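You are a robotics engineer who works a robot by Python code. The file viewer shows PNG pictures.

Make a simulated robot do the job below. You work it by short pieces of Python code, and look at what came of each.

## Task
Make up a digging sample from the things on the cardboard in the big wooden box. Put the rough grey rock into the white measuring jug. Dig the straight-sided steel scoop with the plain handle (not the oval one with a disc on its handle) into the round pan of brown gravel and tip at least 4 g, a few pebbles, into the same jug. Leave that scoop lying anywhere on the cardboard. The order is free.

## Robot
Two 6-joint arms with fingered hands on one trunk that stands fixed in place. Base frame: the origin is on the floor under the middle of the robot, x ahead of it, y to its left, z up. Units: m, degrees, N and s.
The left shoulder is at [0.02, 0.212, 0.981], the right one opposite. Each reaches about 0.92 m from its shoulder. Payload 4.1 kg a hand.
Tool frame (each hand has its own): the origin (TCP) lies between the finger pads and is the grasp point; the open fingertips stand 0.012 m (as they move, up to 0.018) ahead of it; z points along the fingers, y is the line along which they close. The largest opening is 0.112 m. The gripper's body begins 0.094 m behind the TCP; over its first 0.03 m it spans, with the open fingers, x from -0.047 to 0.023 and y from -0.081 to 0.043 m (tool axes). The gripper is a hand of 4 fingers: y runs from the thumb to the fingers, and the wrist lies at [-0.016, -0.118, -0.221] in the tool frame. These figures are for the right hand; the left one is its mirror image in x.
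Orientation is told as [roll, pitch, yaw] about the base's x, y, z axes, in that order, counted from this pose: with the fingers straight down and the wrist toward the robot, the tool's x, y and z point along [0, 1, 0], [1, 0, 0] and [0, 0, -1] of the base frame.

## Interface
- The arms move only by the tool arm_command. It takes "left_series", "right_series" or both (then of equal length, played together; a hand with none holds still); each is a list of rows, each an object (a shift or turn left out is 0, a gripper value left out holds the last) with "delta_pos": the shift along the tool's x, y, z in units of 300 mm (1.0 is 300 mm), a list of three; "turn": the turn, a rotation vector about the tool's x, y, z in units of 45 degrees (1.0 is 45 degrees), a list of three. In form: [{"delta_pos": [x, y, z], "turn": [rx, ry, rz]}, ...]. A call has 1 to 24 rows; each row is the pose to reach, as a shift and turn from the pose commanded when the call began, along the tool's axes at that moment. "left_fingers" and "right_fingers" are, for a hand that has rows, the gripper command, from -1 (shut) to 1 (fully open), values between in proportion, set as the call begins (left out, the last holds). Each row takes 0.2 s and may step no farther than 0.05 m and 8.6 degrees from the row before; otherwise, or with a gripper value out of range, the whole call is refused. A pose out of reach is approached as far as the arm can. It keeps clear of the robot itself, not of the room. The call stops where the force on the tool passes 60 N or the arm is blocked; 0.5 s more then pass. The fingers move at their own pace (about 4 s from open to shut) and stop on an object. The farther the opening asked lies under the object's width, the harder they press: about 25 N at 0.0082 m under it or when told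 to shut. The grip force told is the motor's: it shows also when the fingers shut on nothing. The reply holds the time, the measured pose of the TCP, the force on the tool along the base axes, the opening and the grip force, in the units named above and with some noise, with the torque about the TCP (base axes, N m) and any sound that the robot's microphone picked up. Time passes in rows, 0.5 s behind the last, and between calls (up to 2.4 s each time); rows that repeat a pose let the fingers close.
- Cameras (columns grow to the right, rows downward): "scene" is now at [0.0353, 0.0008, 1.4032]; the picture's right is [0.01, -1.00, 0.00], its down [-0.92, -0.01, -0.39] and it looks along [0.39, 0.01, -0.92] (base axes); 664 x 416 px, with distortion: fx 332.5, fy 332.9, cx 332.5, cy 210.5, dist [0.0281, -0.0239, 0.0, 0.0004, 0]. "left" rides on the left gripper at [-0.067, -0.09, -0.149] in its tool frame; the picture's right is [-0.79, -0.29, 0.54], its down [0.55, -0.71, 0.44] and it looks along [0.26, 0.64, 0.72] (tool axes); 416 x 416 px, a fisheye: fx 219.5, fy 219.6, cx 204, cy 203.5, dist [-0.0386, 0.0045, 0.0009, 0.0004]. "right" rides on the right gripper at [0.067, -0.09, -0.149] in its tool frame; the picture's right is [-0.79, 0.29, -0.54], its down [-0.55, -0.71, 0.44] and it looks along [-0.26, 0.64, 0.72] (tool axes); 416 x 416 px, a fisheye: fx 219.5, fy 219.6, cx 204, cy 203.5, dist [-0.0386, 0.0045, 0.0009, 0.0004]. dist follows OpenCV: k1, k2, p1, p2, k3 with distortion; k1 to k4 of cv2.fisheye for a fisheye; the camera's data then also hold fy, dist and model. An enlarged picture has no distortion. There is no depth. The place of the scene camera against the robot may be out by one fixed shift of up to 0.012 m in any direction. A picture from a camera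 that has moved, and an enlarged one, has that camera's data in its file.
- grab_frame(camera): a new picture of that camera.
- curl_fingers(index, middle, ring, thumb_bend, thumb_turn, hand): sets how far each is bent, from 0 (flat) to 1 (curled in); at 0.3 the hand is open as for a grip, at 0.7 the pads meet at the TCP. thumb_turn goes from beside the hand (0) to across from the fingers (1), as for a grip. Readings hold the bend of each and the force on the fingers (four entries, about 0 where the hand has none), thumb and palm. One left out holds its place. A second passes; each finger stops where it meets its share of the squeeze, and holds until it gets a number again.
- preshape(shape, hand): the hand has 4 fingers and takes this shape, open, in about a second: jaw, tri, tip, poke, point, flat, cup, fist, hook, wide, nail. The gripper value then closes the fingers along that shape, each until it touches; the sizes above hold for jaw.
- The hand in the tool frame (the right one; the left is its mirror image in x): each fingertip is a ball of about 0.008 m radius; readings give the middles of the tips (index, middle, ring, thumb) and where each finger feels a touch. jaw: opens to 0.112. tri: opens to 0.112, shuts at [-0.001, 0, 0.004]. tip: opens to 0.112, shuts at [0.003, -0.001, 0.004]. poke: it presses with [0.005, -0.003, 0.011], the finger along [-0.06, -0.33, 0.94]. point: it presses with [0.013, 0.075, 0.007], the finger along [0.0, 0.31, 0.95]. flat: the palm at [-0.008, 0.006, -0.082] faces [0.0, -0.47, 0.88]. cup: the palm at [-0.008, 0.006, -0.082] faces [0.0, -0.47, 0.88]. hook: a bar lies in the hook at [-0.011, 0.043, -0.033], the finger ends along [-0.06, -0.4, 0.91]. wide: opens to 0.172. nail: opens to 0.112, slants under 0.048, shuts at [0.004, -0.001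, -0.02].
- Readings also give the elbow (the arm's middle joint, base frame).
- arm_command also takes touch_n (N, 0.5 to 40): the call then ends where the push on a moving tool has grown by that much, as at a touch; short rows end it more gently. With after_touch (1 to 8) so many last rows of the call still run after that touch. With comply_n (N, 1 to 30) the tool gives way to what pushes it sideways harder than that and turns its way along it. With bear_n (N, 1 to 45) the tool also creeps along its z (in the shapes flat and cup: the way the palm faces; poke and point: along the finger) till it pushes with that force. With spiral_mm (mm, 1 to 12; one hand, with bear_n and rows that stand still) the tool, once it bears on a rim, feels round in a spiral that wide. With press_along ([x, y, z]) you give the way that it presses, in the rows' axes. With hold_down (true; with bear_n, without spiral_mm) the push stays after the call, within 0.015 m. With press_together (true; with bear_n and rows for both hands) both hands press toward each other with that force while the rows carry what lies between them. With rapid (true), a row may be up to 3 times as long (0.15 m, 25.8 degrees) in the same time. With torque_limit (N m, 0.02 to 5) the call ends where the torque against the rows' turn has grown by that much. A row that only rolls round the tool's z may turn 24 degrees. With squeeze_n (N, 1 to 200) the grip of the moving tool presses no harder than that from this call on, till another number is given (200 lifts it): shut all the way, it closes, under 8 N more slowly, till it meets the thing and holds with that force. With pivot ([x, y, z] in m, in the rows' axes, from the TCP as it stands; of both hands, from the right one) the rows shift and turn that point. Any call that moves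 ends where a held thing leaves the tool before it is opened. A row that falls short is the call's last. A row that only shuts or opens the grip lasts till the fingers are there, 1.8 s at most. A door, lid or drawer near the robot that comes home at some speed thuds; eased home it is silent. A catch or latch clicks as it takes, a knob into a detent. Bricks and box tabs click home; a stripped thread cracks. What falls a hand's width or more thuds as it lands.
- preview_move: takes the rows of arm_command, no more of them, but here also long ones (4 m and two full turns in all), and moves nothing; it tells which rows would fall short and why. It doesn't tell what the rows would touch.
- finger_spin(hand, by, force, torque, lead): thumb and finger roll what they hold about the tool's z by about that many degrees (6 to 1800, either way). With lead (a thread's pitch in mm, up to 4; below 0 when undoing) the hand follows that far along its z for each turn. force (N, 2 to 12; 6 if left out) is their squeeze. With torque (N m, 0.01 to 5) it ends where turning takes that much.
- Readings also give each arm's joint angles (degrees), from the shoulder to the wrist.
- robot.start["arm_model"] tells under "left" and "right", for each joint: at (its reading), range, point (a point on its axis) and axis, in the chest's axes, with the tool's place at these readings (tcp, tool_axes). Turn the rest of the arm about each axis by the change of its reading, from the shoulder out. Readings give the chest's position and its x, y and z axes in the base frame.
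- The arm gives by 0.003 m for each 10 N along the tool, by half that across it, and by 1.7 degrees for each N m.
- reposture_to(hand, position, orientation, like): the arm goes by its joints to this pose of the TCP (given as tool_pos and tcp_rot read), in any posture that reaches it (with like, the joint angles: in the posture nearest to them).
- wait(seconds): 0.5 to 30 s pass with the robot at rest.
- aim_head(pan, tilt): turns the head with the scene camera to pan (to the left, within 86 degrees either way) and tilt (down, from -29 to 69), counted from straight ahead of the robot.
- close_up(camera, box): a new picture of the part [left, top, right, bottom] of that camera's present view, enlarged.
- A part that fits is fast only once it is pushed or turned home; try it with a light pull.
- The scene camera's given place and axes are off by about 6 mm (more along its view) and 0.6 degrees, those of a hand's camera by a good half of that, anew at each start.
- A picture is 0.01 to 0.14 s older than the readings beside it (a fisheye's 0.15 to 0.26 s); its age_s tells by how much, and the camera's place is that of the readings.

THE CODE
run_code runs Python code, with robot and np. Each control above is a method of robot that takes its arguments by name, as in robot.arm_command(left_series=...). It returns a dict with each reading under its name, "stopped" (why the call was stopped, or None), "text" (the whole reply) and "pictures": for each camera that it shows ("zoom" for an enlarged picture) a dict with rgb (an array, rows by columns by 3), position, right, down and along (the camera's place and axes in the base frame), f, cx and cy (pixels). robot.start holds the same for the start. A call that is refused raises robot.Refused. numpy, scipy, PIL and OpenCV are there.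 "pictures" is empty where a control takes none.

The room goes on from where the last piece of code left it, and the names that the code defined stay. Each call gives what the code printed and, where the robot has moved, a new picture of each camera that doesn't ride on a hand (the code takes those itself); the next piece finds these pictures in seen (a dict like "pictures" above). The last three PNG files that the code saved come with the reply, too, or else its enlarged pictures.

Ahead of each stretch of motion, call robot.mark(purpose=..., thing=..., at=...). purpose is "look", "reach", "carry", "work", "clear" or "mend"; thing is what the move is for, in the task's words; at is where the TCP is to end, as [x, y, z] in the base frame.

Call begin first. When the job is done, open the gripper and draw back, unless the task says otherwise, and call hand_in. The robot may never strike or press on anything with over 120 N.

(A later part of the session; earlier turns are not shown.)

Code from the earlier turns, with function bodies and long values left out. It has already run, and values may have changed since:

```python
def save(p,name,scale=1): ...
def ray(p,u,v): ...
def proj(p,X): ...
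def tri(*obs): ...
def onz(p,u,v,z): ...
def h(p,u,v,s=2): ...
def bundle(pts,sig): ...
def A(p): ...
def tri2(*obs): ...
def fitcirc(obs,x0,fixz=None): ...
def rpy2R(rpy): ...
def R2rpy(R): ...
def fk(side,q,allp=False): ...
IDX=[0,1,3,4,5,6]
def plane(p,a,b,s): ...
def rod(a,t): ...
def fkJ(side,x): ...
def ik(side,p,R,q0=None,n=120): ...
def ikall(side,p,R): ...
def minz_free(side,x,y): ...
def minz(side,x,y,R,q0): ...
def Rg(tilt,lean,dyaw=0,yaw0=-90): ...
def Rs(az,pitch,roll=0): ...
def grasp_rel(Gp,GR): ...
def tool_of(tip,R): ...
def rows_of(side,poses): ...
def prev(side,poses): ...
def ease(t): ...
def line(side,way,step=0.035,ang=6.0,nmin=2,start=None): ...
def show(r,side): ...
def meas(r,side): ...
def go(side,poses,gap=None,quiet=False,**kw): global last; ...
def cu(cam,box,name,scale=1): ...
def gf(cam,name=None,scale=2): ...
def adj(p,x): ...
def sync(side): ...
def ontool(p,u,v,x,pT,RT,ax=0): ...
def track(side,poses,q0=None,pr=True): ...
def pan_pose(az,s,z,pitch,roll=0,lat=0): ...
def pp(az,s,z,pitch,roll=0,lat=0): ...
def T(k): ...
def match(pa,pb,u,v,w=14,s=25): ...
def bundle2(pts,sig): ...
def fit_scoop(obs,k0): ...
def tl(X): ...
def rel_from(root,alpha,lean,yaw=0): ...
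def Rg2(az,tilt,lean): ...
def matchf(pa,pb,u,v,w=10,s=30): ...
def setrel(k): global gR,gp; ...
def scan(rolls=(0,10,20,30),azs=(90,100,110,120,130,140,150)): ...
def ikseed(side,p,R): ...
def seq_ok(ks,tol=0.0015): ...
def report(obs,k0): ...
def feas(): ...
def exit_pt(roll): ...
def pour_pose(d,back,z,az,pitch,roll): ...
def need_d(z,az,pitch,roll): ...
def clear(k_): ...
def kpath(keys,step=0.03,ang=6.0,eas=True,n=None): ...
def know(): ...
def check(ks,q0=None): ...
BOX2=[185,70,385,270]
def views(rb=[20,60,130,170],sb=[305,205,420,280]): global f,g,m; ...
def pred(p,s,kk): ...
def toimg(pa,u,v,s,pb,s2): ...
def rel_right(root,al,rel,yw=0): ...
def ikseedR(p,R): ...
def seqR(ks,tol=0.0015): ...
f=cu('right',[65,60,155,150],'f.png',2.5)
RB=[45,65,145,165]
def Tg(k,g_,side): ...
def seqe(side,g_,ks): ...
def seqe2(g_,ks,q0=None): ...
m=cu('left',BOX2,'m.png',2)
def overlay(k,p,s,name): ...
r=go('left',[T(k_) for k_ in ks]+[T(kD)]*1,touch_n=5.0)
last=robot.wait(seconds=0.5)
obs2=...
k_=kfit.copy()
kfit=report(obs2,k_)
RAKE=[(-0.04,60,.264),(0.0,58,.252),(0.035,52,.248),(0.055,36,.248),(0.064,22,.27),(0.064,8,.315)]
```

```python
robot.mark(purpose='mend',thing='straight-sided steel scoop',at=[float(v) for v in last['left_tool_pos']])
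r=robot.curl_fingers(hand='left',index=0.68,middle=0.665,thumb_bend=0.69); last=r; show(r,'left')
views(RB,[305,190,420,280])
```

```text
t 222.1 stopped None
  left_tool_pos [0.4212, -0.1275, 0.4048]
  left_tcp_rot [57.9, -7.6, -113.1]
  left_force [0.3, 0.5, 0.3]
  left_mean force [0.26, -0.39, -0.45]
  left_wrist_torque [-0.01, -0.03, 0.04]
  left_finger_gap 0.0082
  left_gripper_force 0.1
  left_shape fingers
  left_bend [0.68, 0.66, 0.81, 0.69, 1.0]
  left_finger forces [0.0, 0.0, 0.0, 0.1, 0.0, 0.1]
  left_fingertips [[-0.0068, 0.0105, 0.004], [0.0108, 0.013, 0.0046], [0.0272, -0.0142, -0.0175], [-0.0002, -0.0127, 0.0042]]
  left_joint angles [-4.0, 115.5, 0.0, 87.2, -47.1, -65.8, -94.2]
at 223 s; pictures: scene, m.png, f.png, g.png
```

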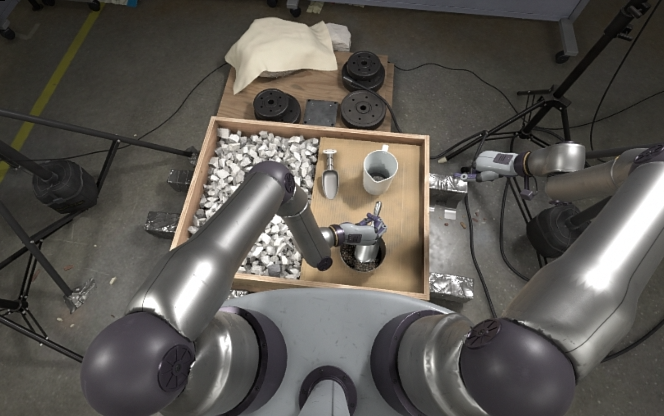

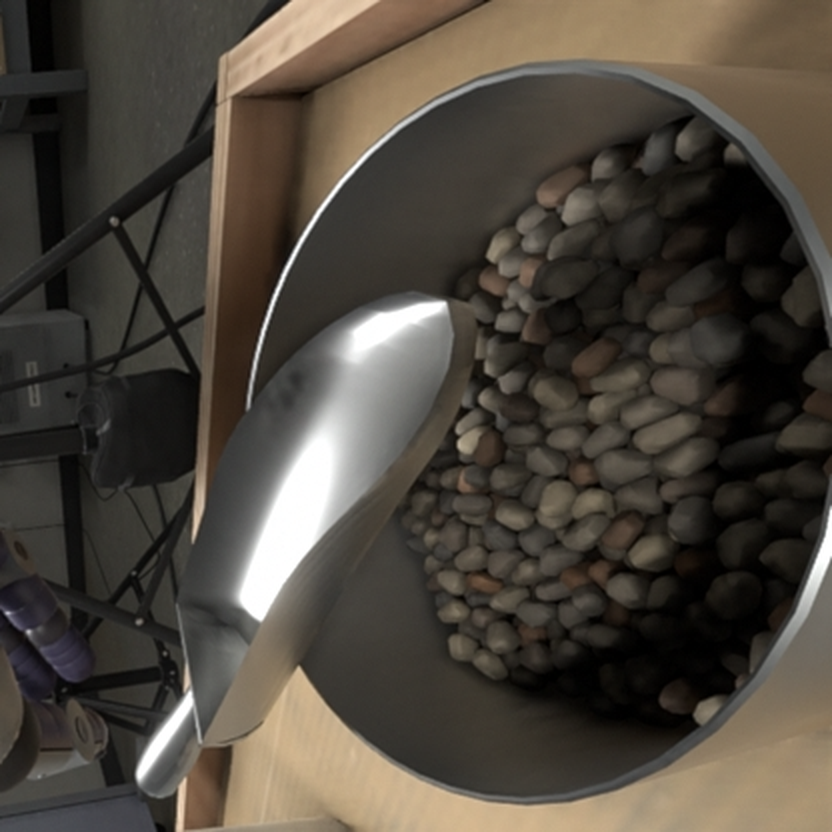

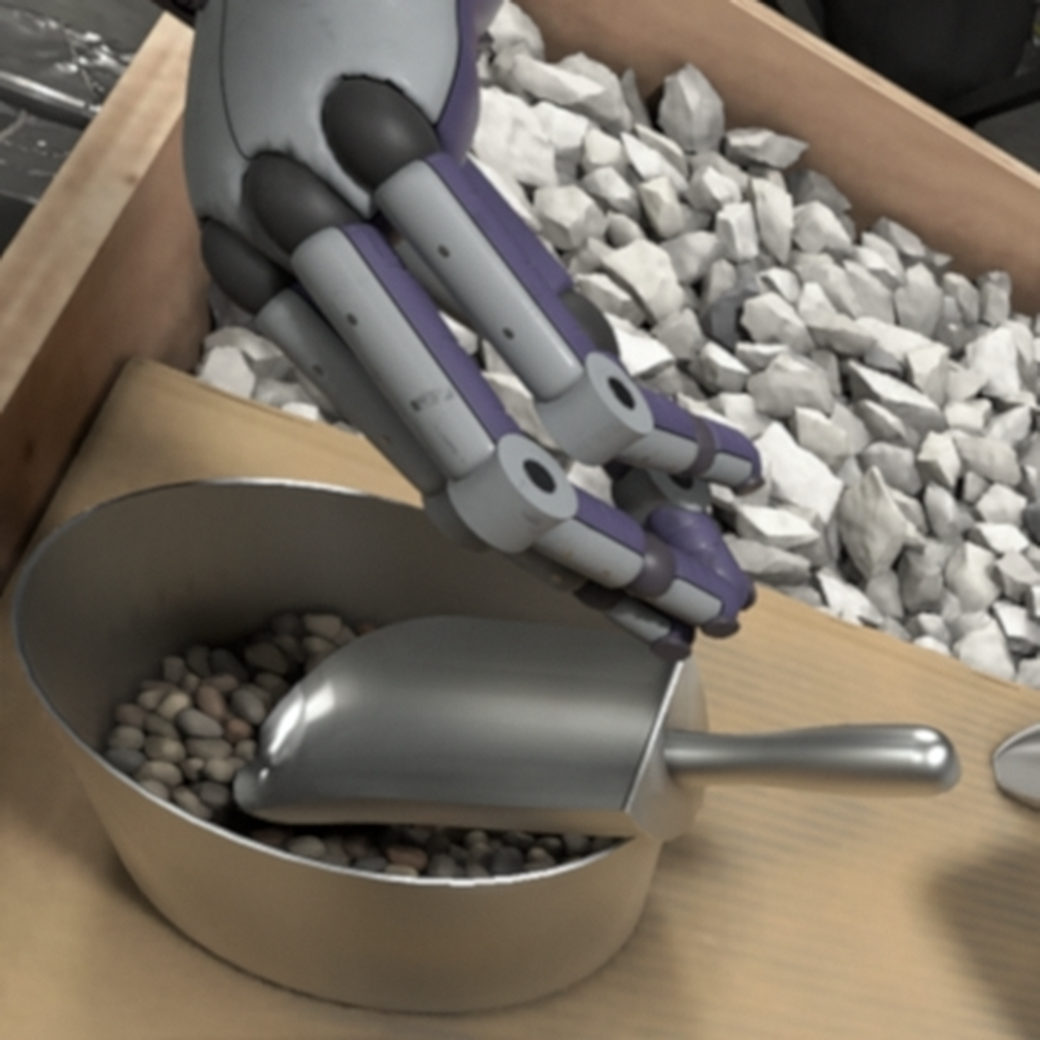

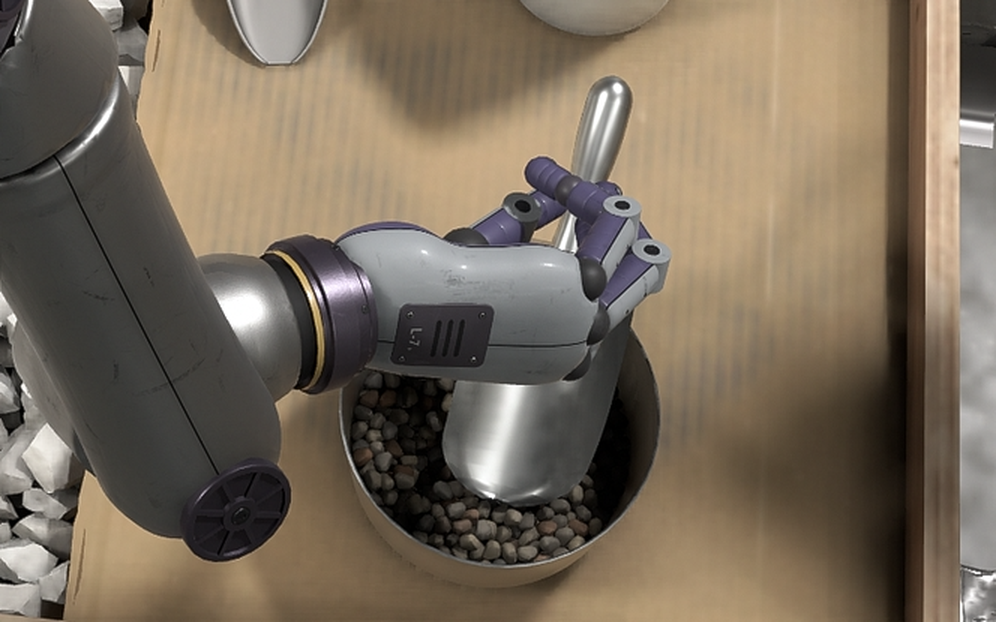

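```python
obs=[('L',h(m,201,744)),('R',h(m,178,603)),('tip',h(m,448,299)),('tip',h(g,496,499,1.5)),('end',h(g,610,97,1.5)),('end',h(f,927,759,2.5)),('R',h(f,625,811,2.5)),('root',h(f,672,751,2.5))]
kfree=report(obs,[0.33,-0.095,0.265,165,29,-25]); print(clear(kfree))
overlay(kfree,f,2.5,'f.png')
for zh,al in ((0.001,15),(0.001,22),(-0.011,22),(-0.011,28)):
    for rl in (-30,-22,-15,-8,0):
        g_=rel_from([-0.024,0.0,zh+0.024*np.tan(np.radians(al))],al,rl)
        p,R=Tg(kfree,g_,'left'); q,e=ikseed('left',p,R)
        o={}
        for roll in (-24,-16,-8,0):
            o[roll]=[az for az in range(130,221,10) if seqe2(g_,[pp(az,s,z,pi,roll) for s,pi,z in RAKE[:5]])[0].max()<0.001]
        print(zh,al,rl,R2rpy(R).round(1),q[IDX],e,{r_:(v[0],v[-1]) for r_,v in o.items() if v})
```

```text
scoop [  0.309   -0.0985   0.3001 166.9247  14.1083 -13.3116] err 4.7 root [-0.0438 -0.0077  0.036 ] alpha -36.9 yaw -6.8 rel -22.0 wrist [-0.018 -0.207  0.178]
[0.0106, 0.0718, 0.0218, 0.2997]
0.001 15 -30 [   5.7  -16.2 -107.3] [   1.6  118.    50.2 -119.8  -36.5   15.2] 0.0165 {-24: (160, 190), -16: (170, 190), -8: (180, 190), 0: (190, 190)}
0.001 15 -22 [   5.3   -8.4 -105.2] [  -1.2  118.    49.1 -124.3  -30.8   23.1] 0.0055 {-24: (150, 180), -16: (160, 190), -8: (170, 190), 0: (180, 190)}
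0.001 15 -15 [   5.1   -1.6 -103.5] [  -4.1  117.5   49.1 -129.9  -25.    31.9] 0.0 {-24: (140, 180), -16: (150, 180), -8: (160, 190), 0: (170, 190)}
0.001 15 -8 [   5.2    5.2 -101.8] [  -7.1  116.3   51.3 -136.2  -17.9   41.4] 0.0 {-24: (130, 160), -16: (140, 180), -8: (150, 190), 0: (160, 190)}
0.001 15 0 [  5.5  12.9 -99.8] [ -14.3  113.4   61.6 -109.8   -5.    22. ] 0.0071 {-24: (130, 130), -16: (130, 160), -8: (140, 180), 0: (150, 190)}
0.001 22 -30 [  -1.3  -16.2 -107.3] [   1.6  118.    46.8 -129.   -38.6   27.9] 0.0295 {-24: (170, 210), -16: (170, 210), -8: (180, 210), 0: (200, 210)}
0.001 22 -22 [  -1.7   -8.4 -105.2] [  -1.   118.    45.4 -134.5  -33.9   36.7] 0.0196 {-24: (160, 220), -16: (170, 210), -8: (170, 210), 0: (180, 210)}
0.001 22 -15 [  -1.9   -1.6 -103.5] [  -3.3  118.    44.  -142.   -30.    47.1] 0.014 {-24: (160, 220), -16: (160, 220), -8: (170, 210), 0: (180, 210)}
0.001 22 -8 [  -1.8    5.2 -101.8] [  -5.8  118.    42.1 -152.6  -26.9   60.7] 0.0116 {-24: (160, 220), -16: (160, 220), -8: (160, 220), 0: (170, 210)}
0.001 22 0 [ -1.5  12.9 -99.8] [  -8.3  118.    40.7 -164.   -24.1   75.2] 0.0143 {-24: (170, 210), -16: (160, 220), -8: (160, 220), 0: (160, 220)}
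-0.011 22 -30 [  -1.3  -16.2 -107.3] [   1.1  118.    49.1 -125.2  -36.    23.9] 0.0361 {-24: (170, 200), -16: (180, 200), -8: (190, 200)}
-0.011 22 -22 [  -1.7   -8.4 -105.2] [  -1.2  118.    48.1 -130.   -31.    31.9] 0.0262 {-24: (170, 210), -16: (170, 200), -8: (180, 200), 0: (190, 200)}
-0.011 22 -15 [  -1.9   -1.6 -103.5] [  -3.3  118.    46.9 -137.   -26.8   41.7] 0.0203 {-24: (160, 210), -16: (170, 210), -8: (170, 200), 0: (180, 200)}
-0.011 22 -8 [  -1.8    5.2 -101.8] [  -5.4  118.    45.1 -147.9  -23.5   55.3] 0.0177 {-24: (170, 210), -16: (160, 210), -8: (170, 210), 0: (170, 200)}
-0.011 22 0 [ -1.5  12.9 -99.8] [  -7.8  118.    42.4 -164.   -21.7   74.3] 0.019 {-24: (160, 170), -16: (170, 210), -8: (160, 210), 0: (170, 210)}
-0.011 28 -30 [  -7.3  -16.2 -107.3] [   1.2  118.    46.5 -132.1  -38.2   33.4] 0.0474 {-24: (180, 220), -16: (190, 220), -8: (200, 210), 0: (210, 210)}
-0.011 28 -22 [  -7.7   -8.4 -105.2] [  -0.9  118.    45.4 -137.3  -34.    41.9] 0.0383 {-24: (180, 220), -16: (180, 220), -8: (190, 220), 0: (200, 210)}
-0.011 28 -15 [  -7.9   -1.6 -103.5] [  -2.8  118.    44.  -144.2  -30.7   51.6] 0.0327 {-24: (180, 220), -16: (180, 220), -8: (180, 220), 0: (190, 220)}
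-0.011 28 -8 [  -7.8    5.2 -101.8] [  -4.9  118.    42.2 -153.6  -28.2   63.8] 0.0299 {-24: (180, 220), -16: (170, 220), -8: (180, 220), 0: (180, 220)}
-0.011 28 0 [ -7.5  12.9 -99.8] [  -7.   118.    40.7 -164.   -26.1   77.3] 0.0304 {-24: (220, 220), -16: (180, 220), -8: (170, 220), 0: (180, 220)}
at 223 s; pictures: f.png
```

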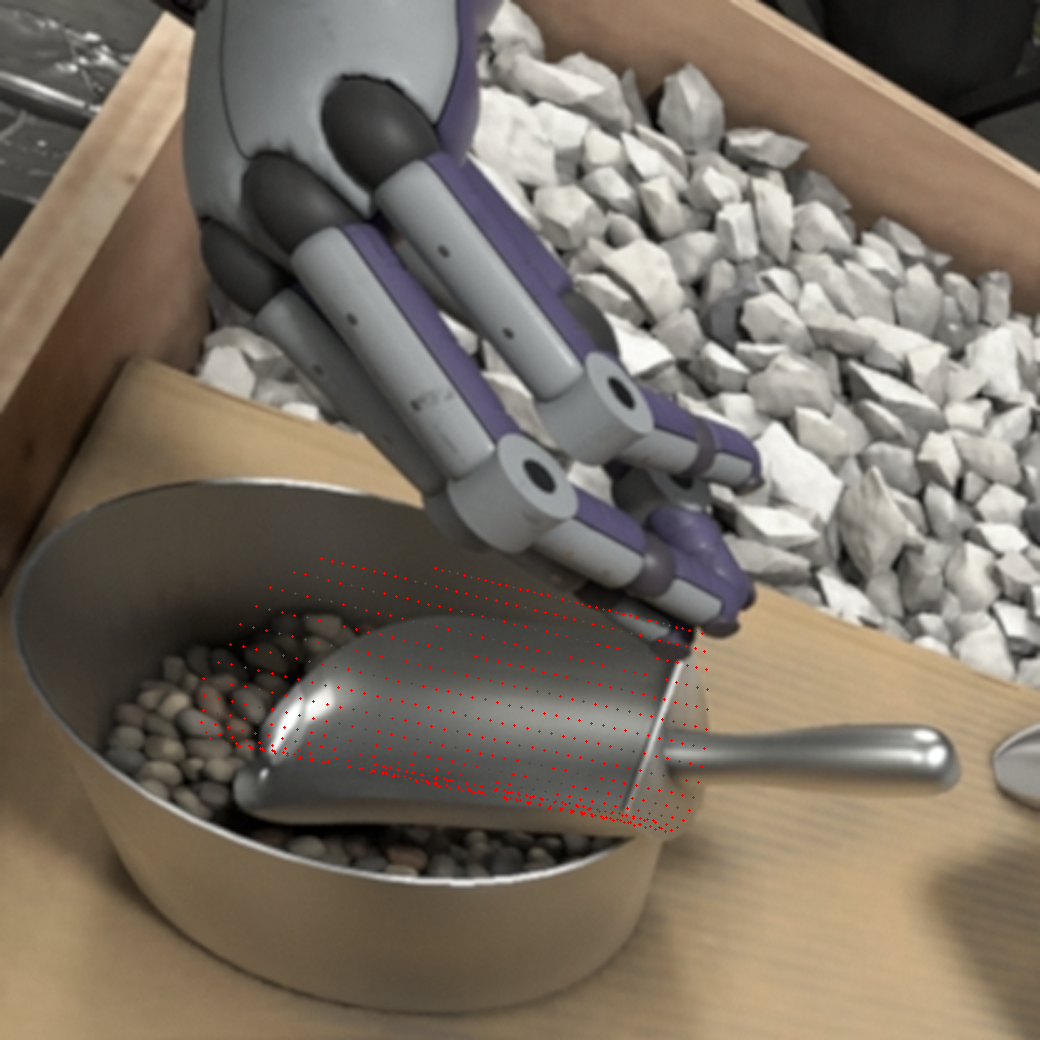

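```python
views(RB,[305,190,420,280])
```

```text
at 227 s; pictures: m.png, f.png, g.png
```

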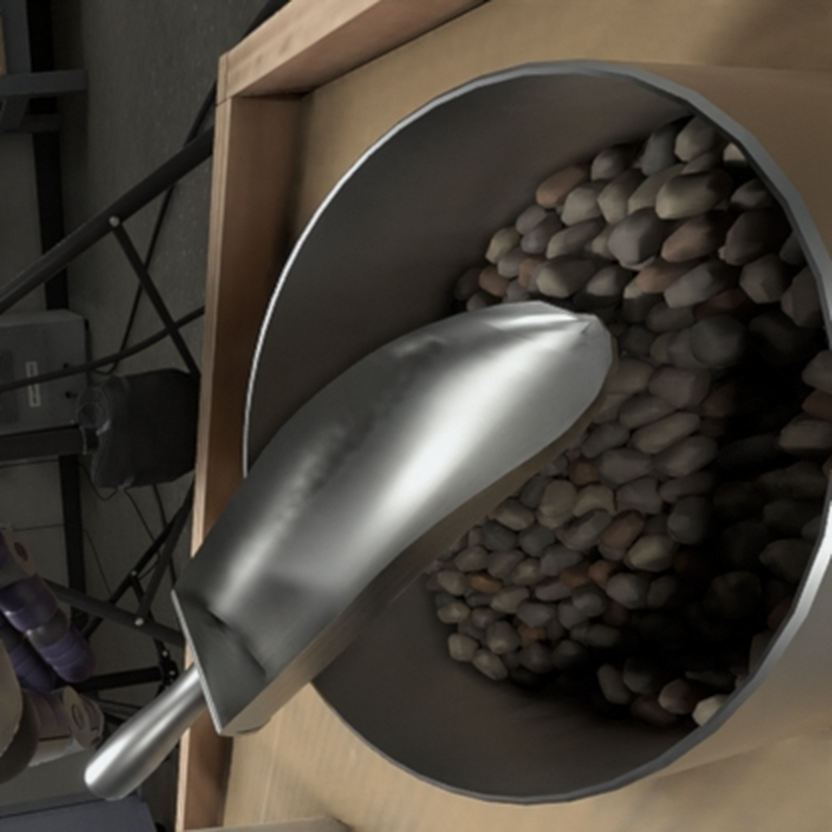

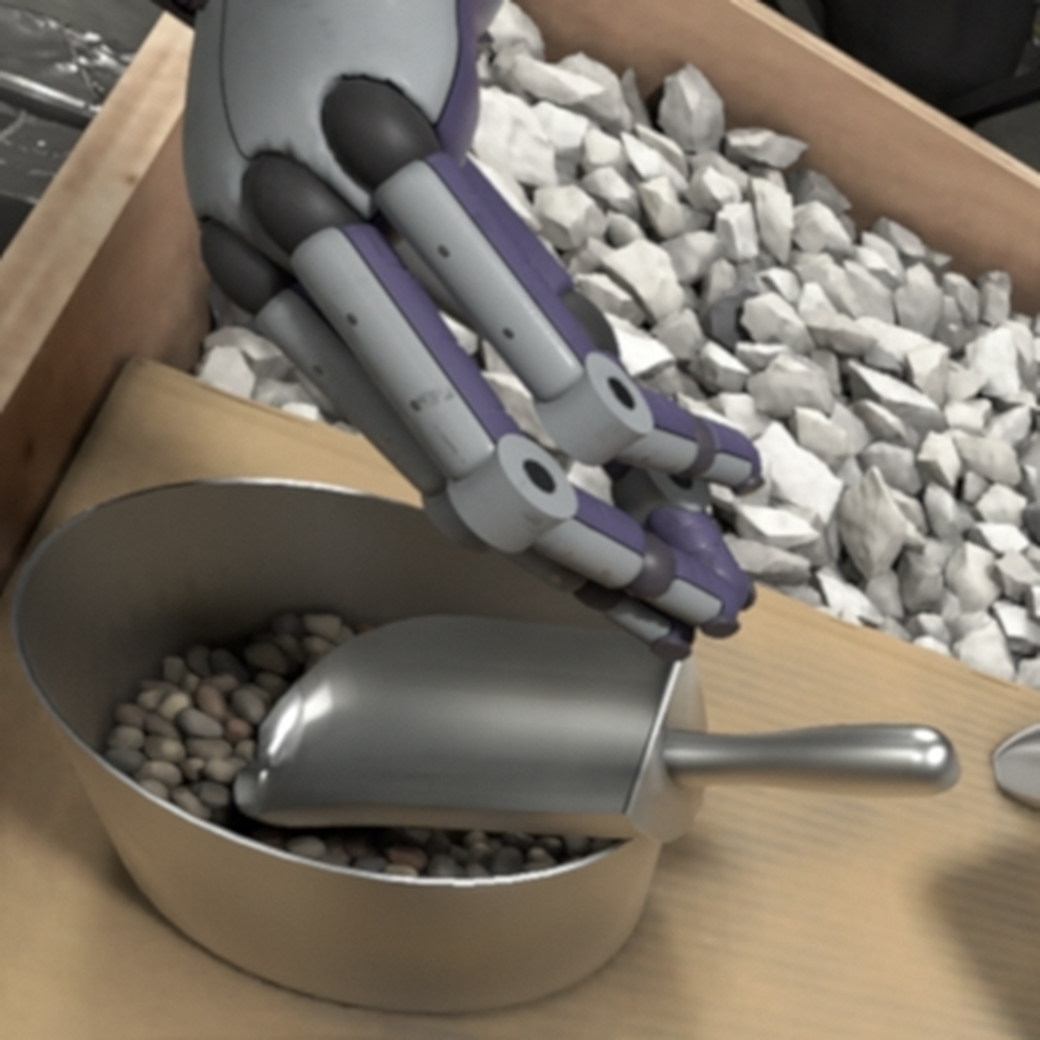

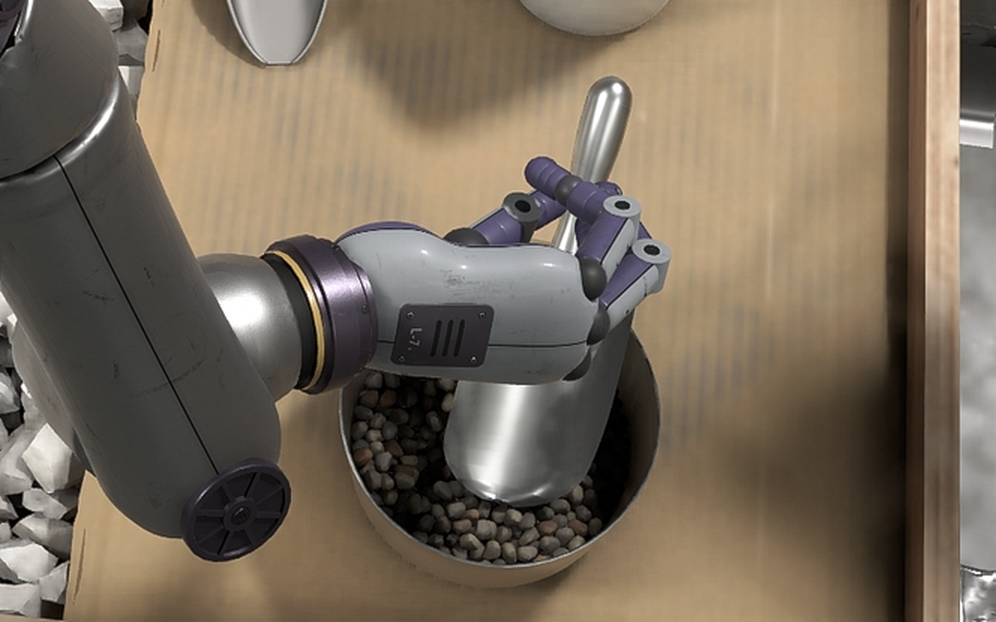

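```python
obs=[('L',h(m,221,734)),('R',h(m,173,591)),('tip',h(m,591,315)),('end',h(m,112,773)),('tip',h(g,496,500,1.5)),('end',h(g,610,97,1.5)),('end',h(f,927,759,2.5)),('R',h(f,626,814,2.5)),('root',h(f,672,751,2.5)),('tip',h(f,254,760,2.5))]
kfree=report(obs,[0.33,-0.095,0.265,165,29,-25]); print(clear(kfree))
obs_free=obs
overlay(kfree,f,2.5,'f.png')
for zh,al in ((0.001,15),(0.001,22),(-0.011,22)):
    for rl in (-30,-22,-15,-8,0):
        g_=rel_from([-0.024,0.0,zh+0.024*np.tan(np.radians(al))],al,rl)
        p,R=Tg(kfree,g_,'left'); q,e=ikseed('left',p,R)
        print(zh,al,rl,R2rpy(R).round(1),q[IDX],e)
print('right')
for zh,al in ((0.001,15),(-0.011,10),(-0.011,22)):
    for rl in (0,10,20,30):
        g_=rel_from([-0.024,0.0,zh+0.024*np.tan(np.radians(al))],al,rl)
        p,R=Tg(kfree,g_,'right'); q,e=ikseed('right',p,R)
        print(zh,al,rl,R2rpy(R).round(1),q[IDX],e)
```

```text
scoop [  0.3215  -0.0997   0.2691 164.1162  27.3311  -7.8343] err 1.2 root [-0.0482 -0.0059  0.0367] alpha -24.3 yaw -1.2 rel -16.9 wrist [-0.064 -0.189  0.225]
[0.0046, 0.0718, 0.0179, 0.2691]
0.001 15 -30 [  20.2  -19.6 -116.5] [   3.4  118.    55.2 -109.4  -39.9   -9.9] 0.013
0.001 15 -22 [  19.1  -12.6 -112.5] [  -0.4  116.8   58.7 -101.4  -33.3  -13.3] 0.0
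0.001 15 -15 [  18.5   -6.4 -109.2] [ -7.  113.6  67.  -79.9 -26.7 -27.9] 0.0
0.001 15 -8 [  18.3   -0.1 -106. ] [-13.9 112.2  70.1 -59.  -22.1 -40.4] 0.0
0.001 15 0 [  18.6    7.  -102.3] [-21.4 112.2  68.7 -35.7 -16.4 -54. ] 0.0
0.001 22 -30 [  13.2  -19.6 -116.5] [   3.   118.    51.1 -120.1  -40.3    4.7] 0.021
0.001 22 -22 [  12.1  -12.6 -112.5] [   0.4  118.    51.1 -119.6  -34.7    8.4] 0.0061
0.001 22 -15 [  11.5   -6.4 -109.2] [  -3.5  115.8   56.9 -111.4  -26.6    4.9] 0.0
0.001 22 -8 [  11.3   -0.1 -106. ] [-10.  113.1  64.5 -90.  -18.4  -9.2] 0.0
0.001 22 0 [  11.6    7.  -102.3] [-17.9 112.2  66.4 -64.  -11.4 -25.2] 0.0
-0.011 22 -30 [  13.2  -19.6 -116.5] [   2.2  118.    53.1 -116.1  -38.     1. ] 0.0289
-0.011 22 -22 [  12.1  -12.6 -112.5] [  -0.4  118.    53.3 -114.3  -32.4    3.5] 0.0143
-0.011 22 -15 [  11.5   -6.4 -109.2] [  -3.1  118.    53.4 -113.2  -26.8    6.5] 0.0033
-0.011 22 -8 [  11.3   -0.1 -106. ] [ -8.2 115.9  59.2 -99.1 -18.7  -1.5] 0.0
-0.011 22 0 [  11.6    7.  -102.3] [-16.2 114.5  62.9 -71.7 -11.  -19.2] 0.0
right
0.001 15 0 [-18.6  -7.   77.7] [ 24.2  97.9  93.7 -51.5 -37.9 -63.2] 0.0
0.001 15 10 [-18.3   1.9  73.1] [ 15.7  97.6  94.6 -28.6 -36.7 -73. ] 0.0
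0.001 15 20 [-18.9  10.8  68.5] [  7.7  98.4  91.6  -6.7 -33.9 -82. ] 0.0
0.001 15 30 [-20.2  19.6  63.5] [  1.3 100.   84.5  18.3 -29.1 -96.5] 0.0
-0.011 10 0 [-23.6  -7.   77.7] [ 24.8 100.6  91.8 -48.6 -42.  -69.4] 0.0
-0.011 10 10 [-23.3   1.9  73.1] [ 16.5 100.3  93.  -27.  -41.5 -78.3] 0.0
-0.011 10 20 [-23.9  10.8  68.5] [  8.6 101.1  90.5  -6.5 -39.4 -86.2] 0.0
-0.011 10 30 [-25.2  19.6  63.5] [  2.  102.6  84.4  15.6 -35.4 -97.6] 0.0
-0.011 22 0 [-11.6  -7.   77.7] [ 25.1  98.8  87.8 -64.  -30.5 -47. ] 0.0
-0.011 22 10 [-11.3   1.9  73.1] [ 16.8  98.1  89.4 -37.8 -27.4 -60.6] 0.0
-0.011 22 20 [-11.9  10.8  68.5] [  9.3  98.6  86.2 -11.8 -23.2 -74.4] 0.0
-0.011 22 30 [-13.2  19.6  63.5] [   3.9  100.2   77.    24.3  -16.7 -101.4] 0.0
at 227 s; pictures: f.png
```

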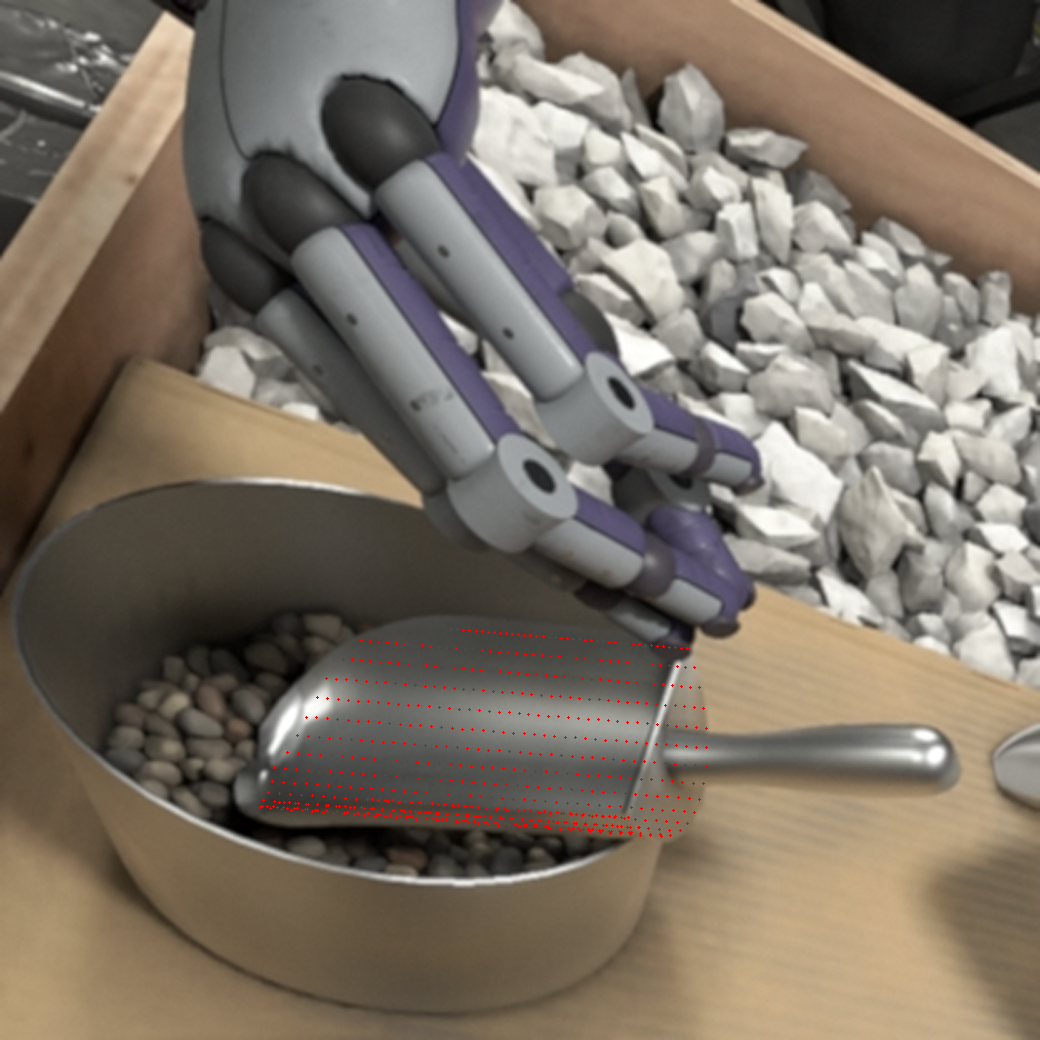

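```python
for a_,b_ in [((530,822),(573,578)),((513,812),(601,572)),((490,693),(700,565)),((475,742),(622,528)),((268,720),(720,298)),((240,728),(655,275)),((210,700),(690,238)),((127,715),(563,183)),((275,830),(492,278))]:
    print(tri2(h(f,*a_,2.5),h(m,*b_)))
print(f['f'],m['f'],g['f'],f['position'],m['position'])
z1=cu('left',[300,100,385,185],'z1.png',2)
z2=cu('scene',[338,232,388,275],'z2.png',1.8)
```

```text
(array([ 0.3878, -0.0946,  0.2608]), [0.0004, 0.0004])
(array([ 0.3833, -0.0898,  0.2592]), [0.0002, 0.0002])
(array([ 0.3704, -0.0583,  0.2794]), [0.0049, 0.0049])
(array([ 0.3683, -0.0773,  0.2747]), [0.0036, 0.0036])
(array([ 0.3179, -0.08  ,  0.2686]), [0.0004, 0.0004])
(array([ 0.3126, -0.0898,  0.2729]), [0.0004, 0.0004])
(array([ 0.306 , -0.0836,  0.2759]), [0.0002, 0.0002])
(array([ 0.2919, -0.105 ,  0.285 ]), [0.0003, 0.0003])
(array([ 0.317 , -0.1286,  0.2736]), [0.0078, 0.0078])
474.9 269.0 1536.9 [ 0.394  -0.4561  0.6673] [0.3095 0.0209 0.4144]
at 230 s; pictures: z1.png, z2.png
```

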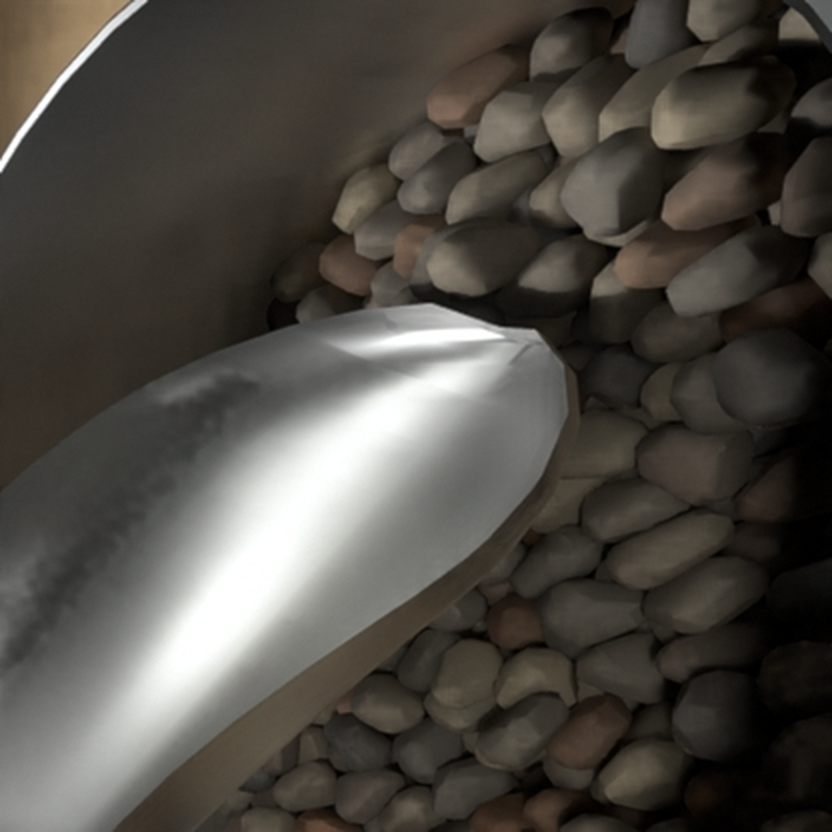

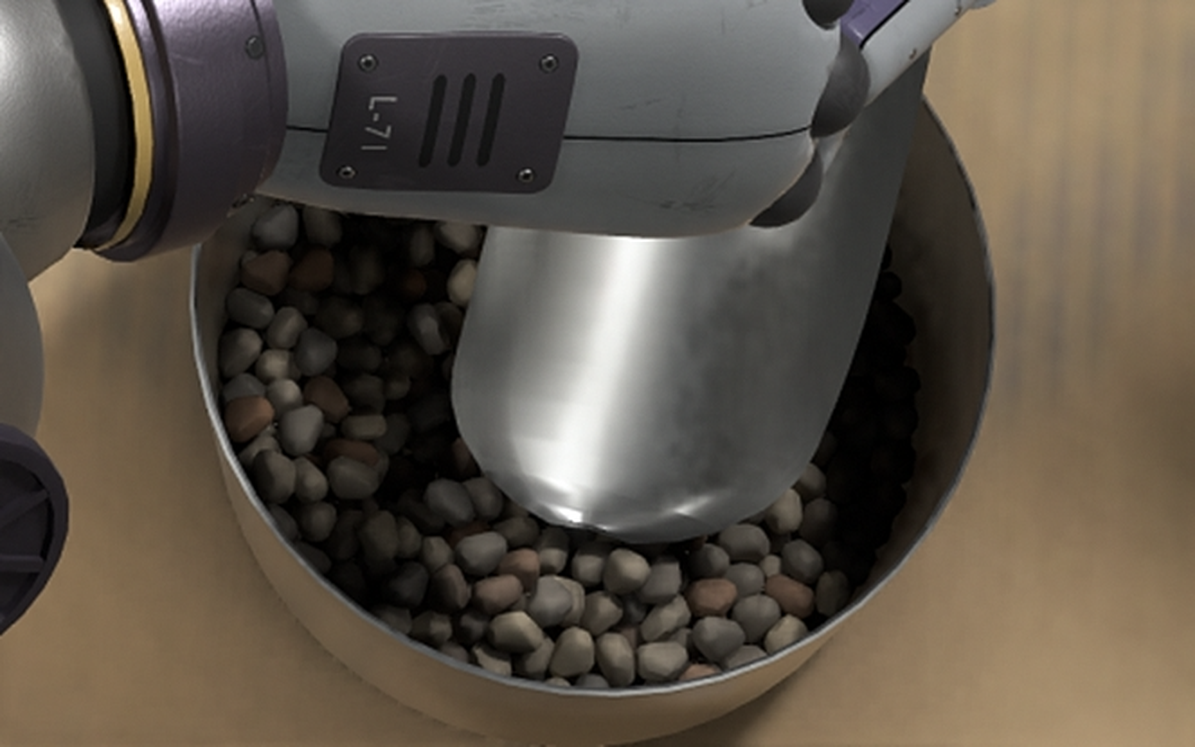

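```python
g_=rel_from([-0.0235,0.0005,-0.010+0.0235*np.tan(np.radians(20))],20,-5)
p,R=Tg(kfree,g_,'left')
robot.mark(purpose='mend',thing='straight-sided steel scoop',at=[float(v) for v in p])
r=robot.curl_fingers(hand='left',index=0.55,middle=0.56,thumb_bend=0.57,ring=0.92); last=r; print(r['left_bend'],r['left_fingertips'])
sync('left')
ps=line('left',[(p,R)],step=0.012,ang=5)
track('left',ps)
Rk=Rs(*kfree[3:])
for p_,R_ in ps: print([(Rk.T@(p_+R_@np.array(t_)-kfree[:3])).round(3).tolist() for t_ in last['left_fingertips']])
```

```text
[0.55, 0.56, 0.91, 0.57, 1.0] [[-0.0087, 0.0286, 0.0041], [0.0108, 0.0269, 0.0048], [0.0278, -0.0264, -0.0387], [0.0022, -0.0278, 0.0026]]
[ 0.423 -0.128  0.401] [ -5.6 114.7  87.3 -45.  -63.6 -91.9] 0.0
[ 0.425 -0.129  0.396] [ -7.5 113.8  86.9 -42.7 -60.1 -88.5] 0.0
[ 0.428 -0.13   0.39 ] [ -9.5 112.8  86.  -40.5 -55.4 -84.3] 0.0
[ 0.431 -0.131  0.384] [-11.4 112.   84.3 -39.  -49.6 -79.2] 0.0
[ 0.435 -0.132  0.377] [-13.1 111.4  81.8 -38.7 -42.9 -73.3] 0.0
[ 0.438 -0.133  0.37 ] [-14.3 111.2  78.6 -40.2 -35.9 -66.3] 0.0
[ 0.441 -0.135  0.363] [-15.  111.6  74.8 -44.2 -29.  -57.9] 0.0
[ 0.444 -0.136  0.357] [-15.  112.3  70.9 -51.4 -23.1 -47.4] 0.0
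[ 0.446 -0.137  0.352] [-14.3 113.3  67.3 -62.1 -18.8 -34.9] 0.0
[ 0.448 -0.137  0.348] [-13.  114.4  64.  -74.9 -16.2 -21.6] 0.0
[[-0.147, 0.019, 0.069], [-0.165, 0.016, 0.077], [-0.162, -0.049, 0.106], [-0.158, -0.036, 0.059]]
[[-0.147, 0.02, 0.064], [-0.165, 0.017, 0.07], [-0.165, -0.047, 0.1], [-0.158, -0.035, 0.054]]
[[-0.146, 0.021, 0.057], [-0.165, 0.019, 0.062], [-0.169, -0.045, 0.094], [-0.157, -0.034, 0.047]]
[[-0.146, 0.023, 0.05], [-0.165, 0.02, 0.053], [-0.172, -0.042, 0.086], [-0.157, -0.033, 0.04]]
[[-0.146, 0.024, 0.042], [-0.165, 0.022, 0.043], [-0.176, -0.04, 0.077], [-0.156, -0.032, 0.033]]
[[-0.145, 0.025, 0.034], [-0.165, 0.023, 0.034], [-0.18, -0.037, 0.068], [-0.156, -0.031, 0.026]]
[[-0.145, 0.026, 0.027], [-0.164, 0.025, 0.025], [-0.183, -0.034, 0.059], [-0.156, -0.03, 0.019]]
[[-0.145, 0.027, 0.02], [-0.164, 0.026, 0.017], [-0.186, -0.032, 0.051], [-0.155, -0.029, 0.013]]
[[-0.144, 0.028, 0.014], [-0.163, 0.027, 0.01], [-0.188, -0.03, 0.044], [-0.155, -0.028, 0.008]]
[[-0.144, 0.029, 0.011], [-0.163, 0.028, 0.005], [-0.19, -0.029, 0.038], [-0.155, -0.027, 0.004]]
at 231 s; pictures: scene
```

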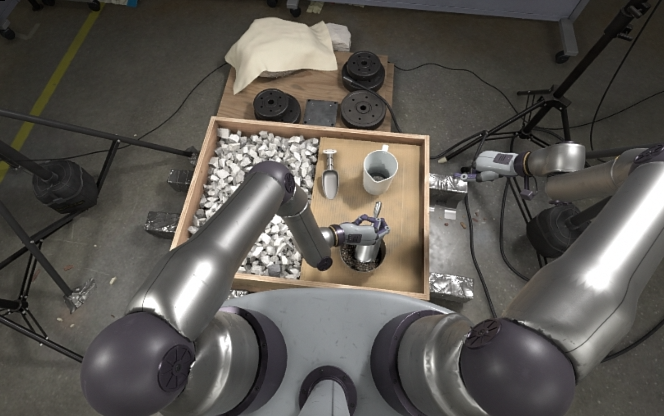

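```python
r=go('left',ps)
views(RB,[305,190,420,265])
```

```text
t 235.7 stopped None
  left_tool_pos [0.4496, -0.1375, 0.3478]
  left_tcp_rot [13.3, 2.9, -104.7]
  left_force [0.7, 0.1, -0.1]
  left_wrist_torque [-0.01, -0.03, -0.01]
  left_finger_gap 0.0426
  left_gripper_force 0.4
  left_shape fingers
  left_bend [0.55, 0.56, 0.92, 0.56, 1.0]
  left_finger forces [0.1, 0.0, 0.2, 0.0, 0.0, 0.0]
  left_fingertips [[-0.0087, 0.0286, 0.0041], [0.0108, 0.0269, 0.0048], [0.0266, -0.0257, -0.0393], [0.0022, -0.0278, 0.0026]]
  left_joint angles [-13.1, 114.5, 0.0, 63.5, -76.1, -15.6, -20.3]
  left joints allow a turn about the tool's z of [0.0, 0.0]
  cmd [ 0.4479 -0.1372  0.3483] [  13.4    2.5 -104.6]
at 237 s; pictures: scene, m.png, f.png, g.png
```

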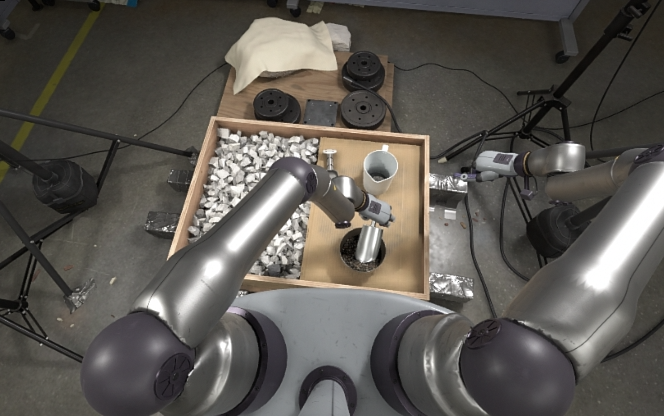

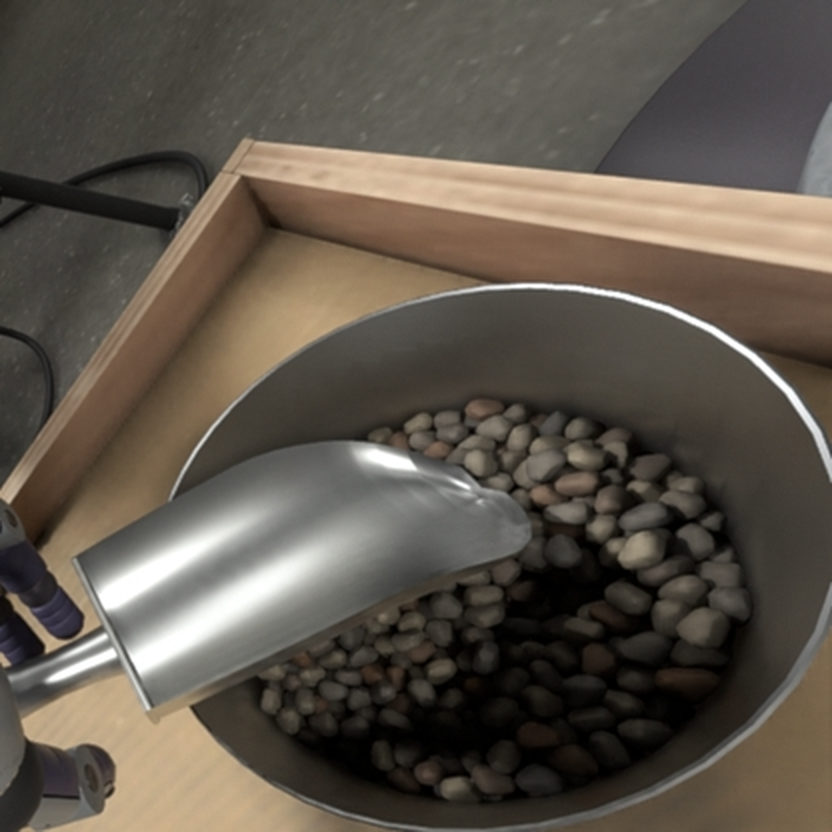

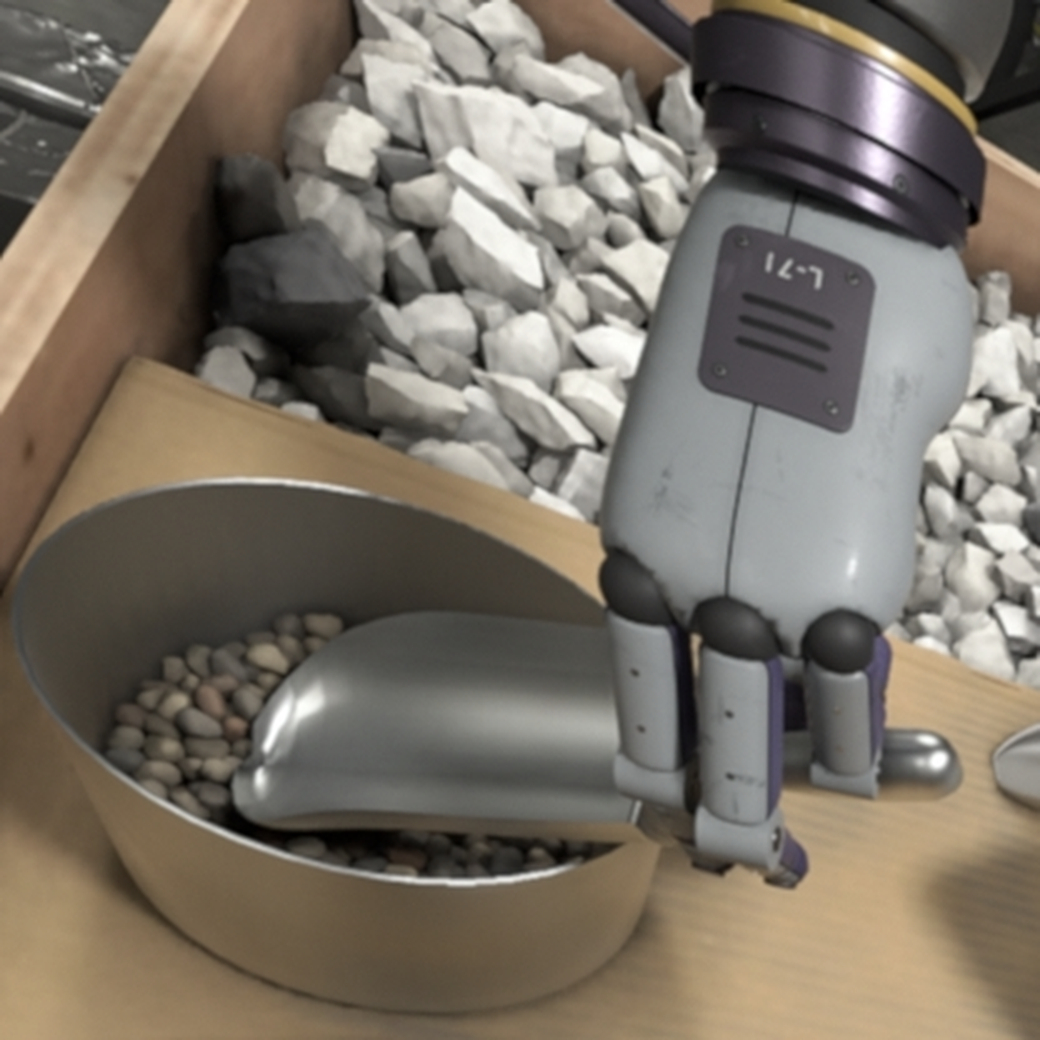

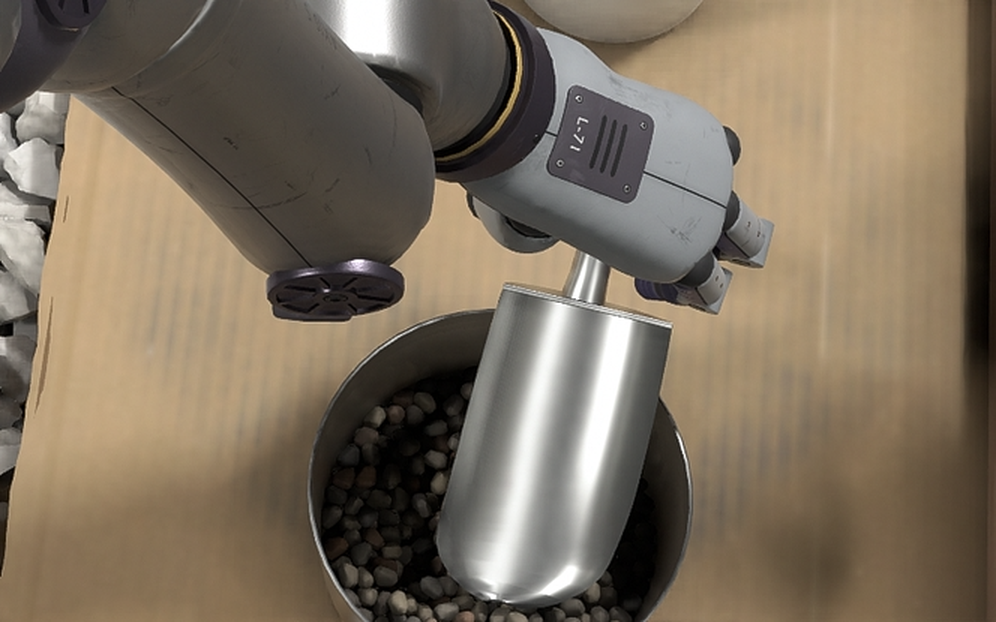

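```python
obs2=[('L',h(m,148,712)),('R',h(m,74,558)),('tip',h(m,487,488)),('L',h(g,503,286,1.5)),('R',h(g,673,324,1.5)),('tip',h(g,494,601,1.5)),('end',h(f,929,763,2.5)),('R',h(f,630,823,2.5)),('tip',h(f,247,757,2.5))]
kf2=report(obs2,kfree)
m_a,f_a,g_a=m,f,g
r=robot.curl_fingers(hand='left',index=0.72,middle=0.71,thumb_bend=0.71); last=r; show(r,'left')
last=robot.wait(seconds=0.5); print(last['left_finger forces'],last['left_fingertips'])
views(RB,[305,190,420,265])
```

```text
scoop [  0.3222  -0.101    0.2707 165.3324  26.6218 -10.5627] err 1.9 root [-0.0231  0.0003 -0.0019] alpha 19.1 yaw -0.5 rel -7.5 wrist [-0.222 -0.143  0.203]
t 240.6 stopped None
  left_tool_pos [0.4493, -0.1378, 0.3474]
  left_tcp_rot [13.4, 2.7, -104.5]
  left_force [0.1, 0.2, 0.4]
  left_mean force [-0.2, 0.22, 0.07]
  left_wrist_torque [-0.03, -0.04, 0.01]
  left_finger_gap 0.0057
  left_gripper_force 9.2
  left_shape fingers
  left_bend [0.66, 0.7, 0.92, 0.69, 1.0]
  left_finger forces [4.9, 3.4, 2.1, 0.0, 7.6, 0.0]
  left_fingertips [[-0.0072, 0.0123, 0.0048], [0.0105, 0.007, 0.0045], [0.0276, -0.0252, -0.0401], [0.0003, -0.0078, 0.0028]]
  left_touch [[-0.007, 0.0089, -0.0031], [0.0101, 0.0097, -0.0093], [0.0323, 0.0039, -0.0312], [0.0, -0.0056, -0.007]]
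  left_joint angles [-13.0, 114.6, 0.0, 63.5, -75.7, -15.9, -20.8]
[5.1, 6.2, 2.5, 0.0, 10.8, 0.0] [[-0.0074, 0.0099, 0.0034], [0.0113, 0.0045, 0.0027], [0.0276, -0.0252, -0.0401], [0.0, -0.007, 0.0037]]
at 242 s; pictures: scene, m.png, f.png, g.png
```

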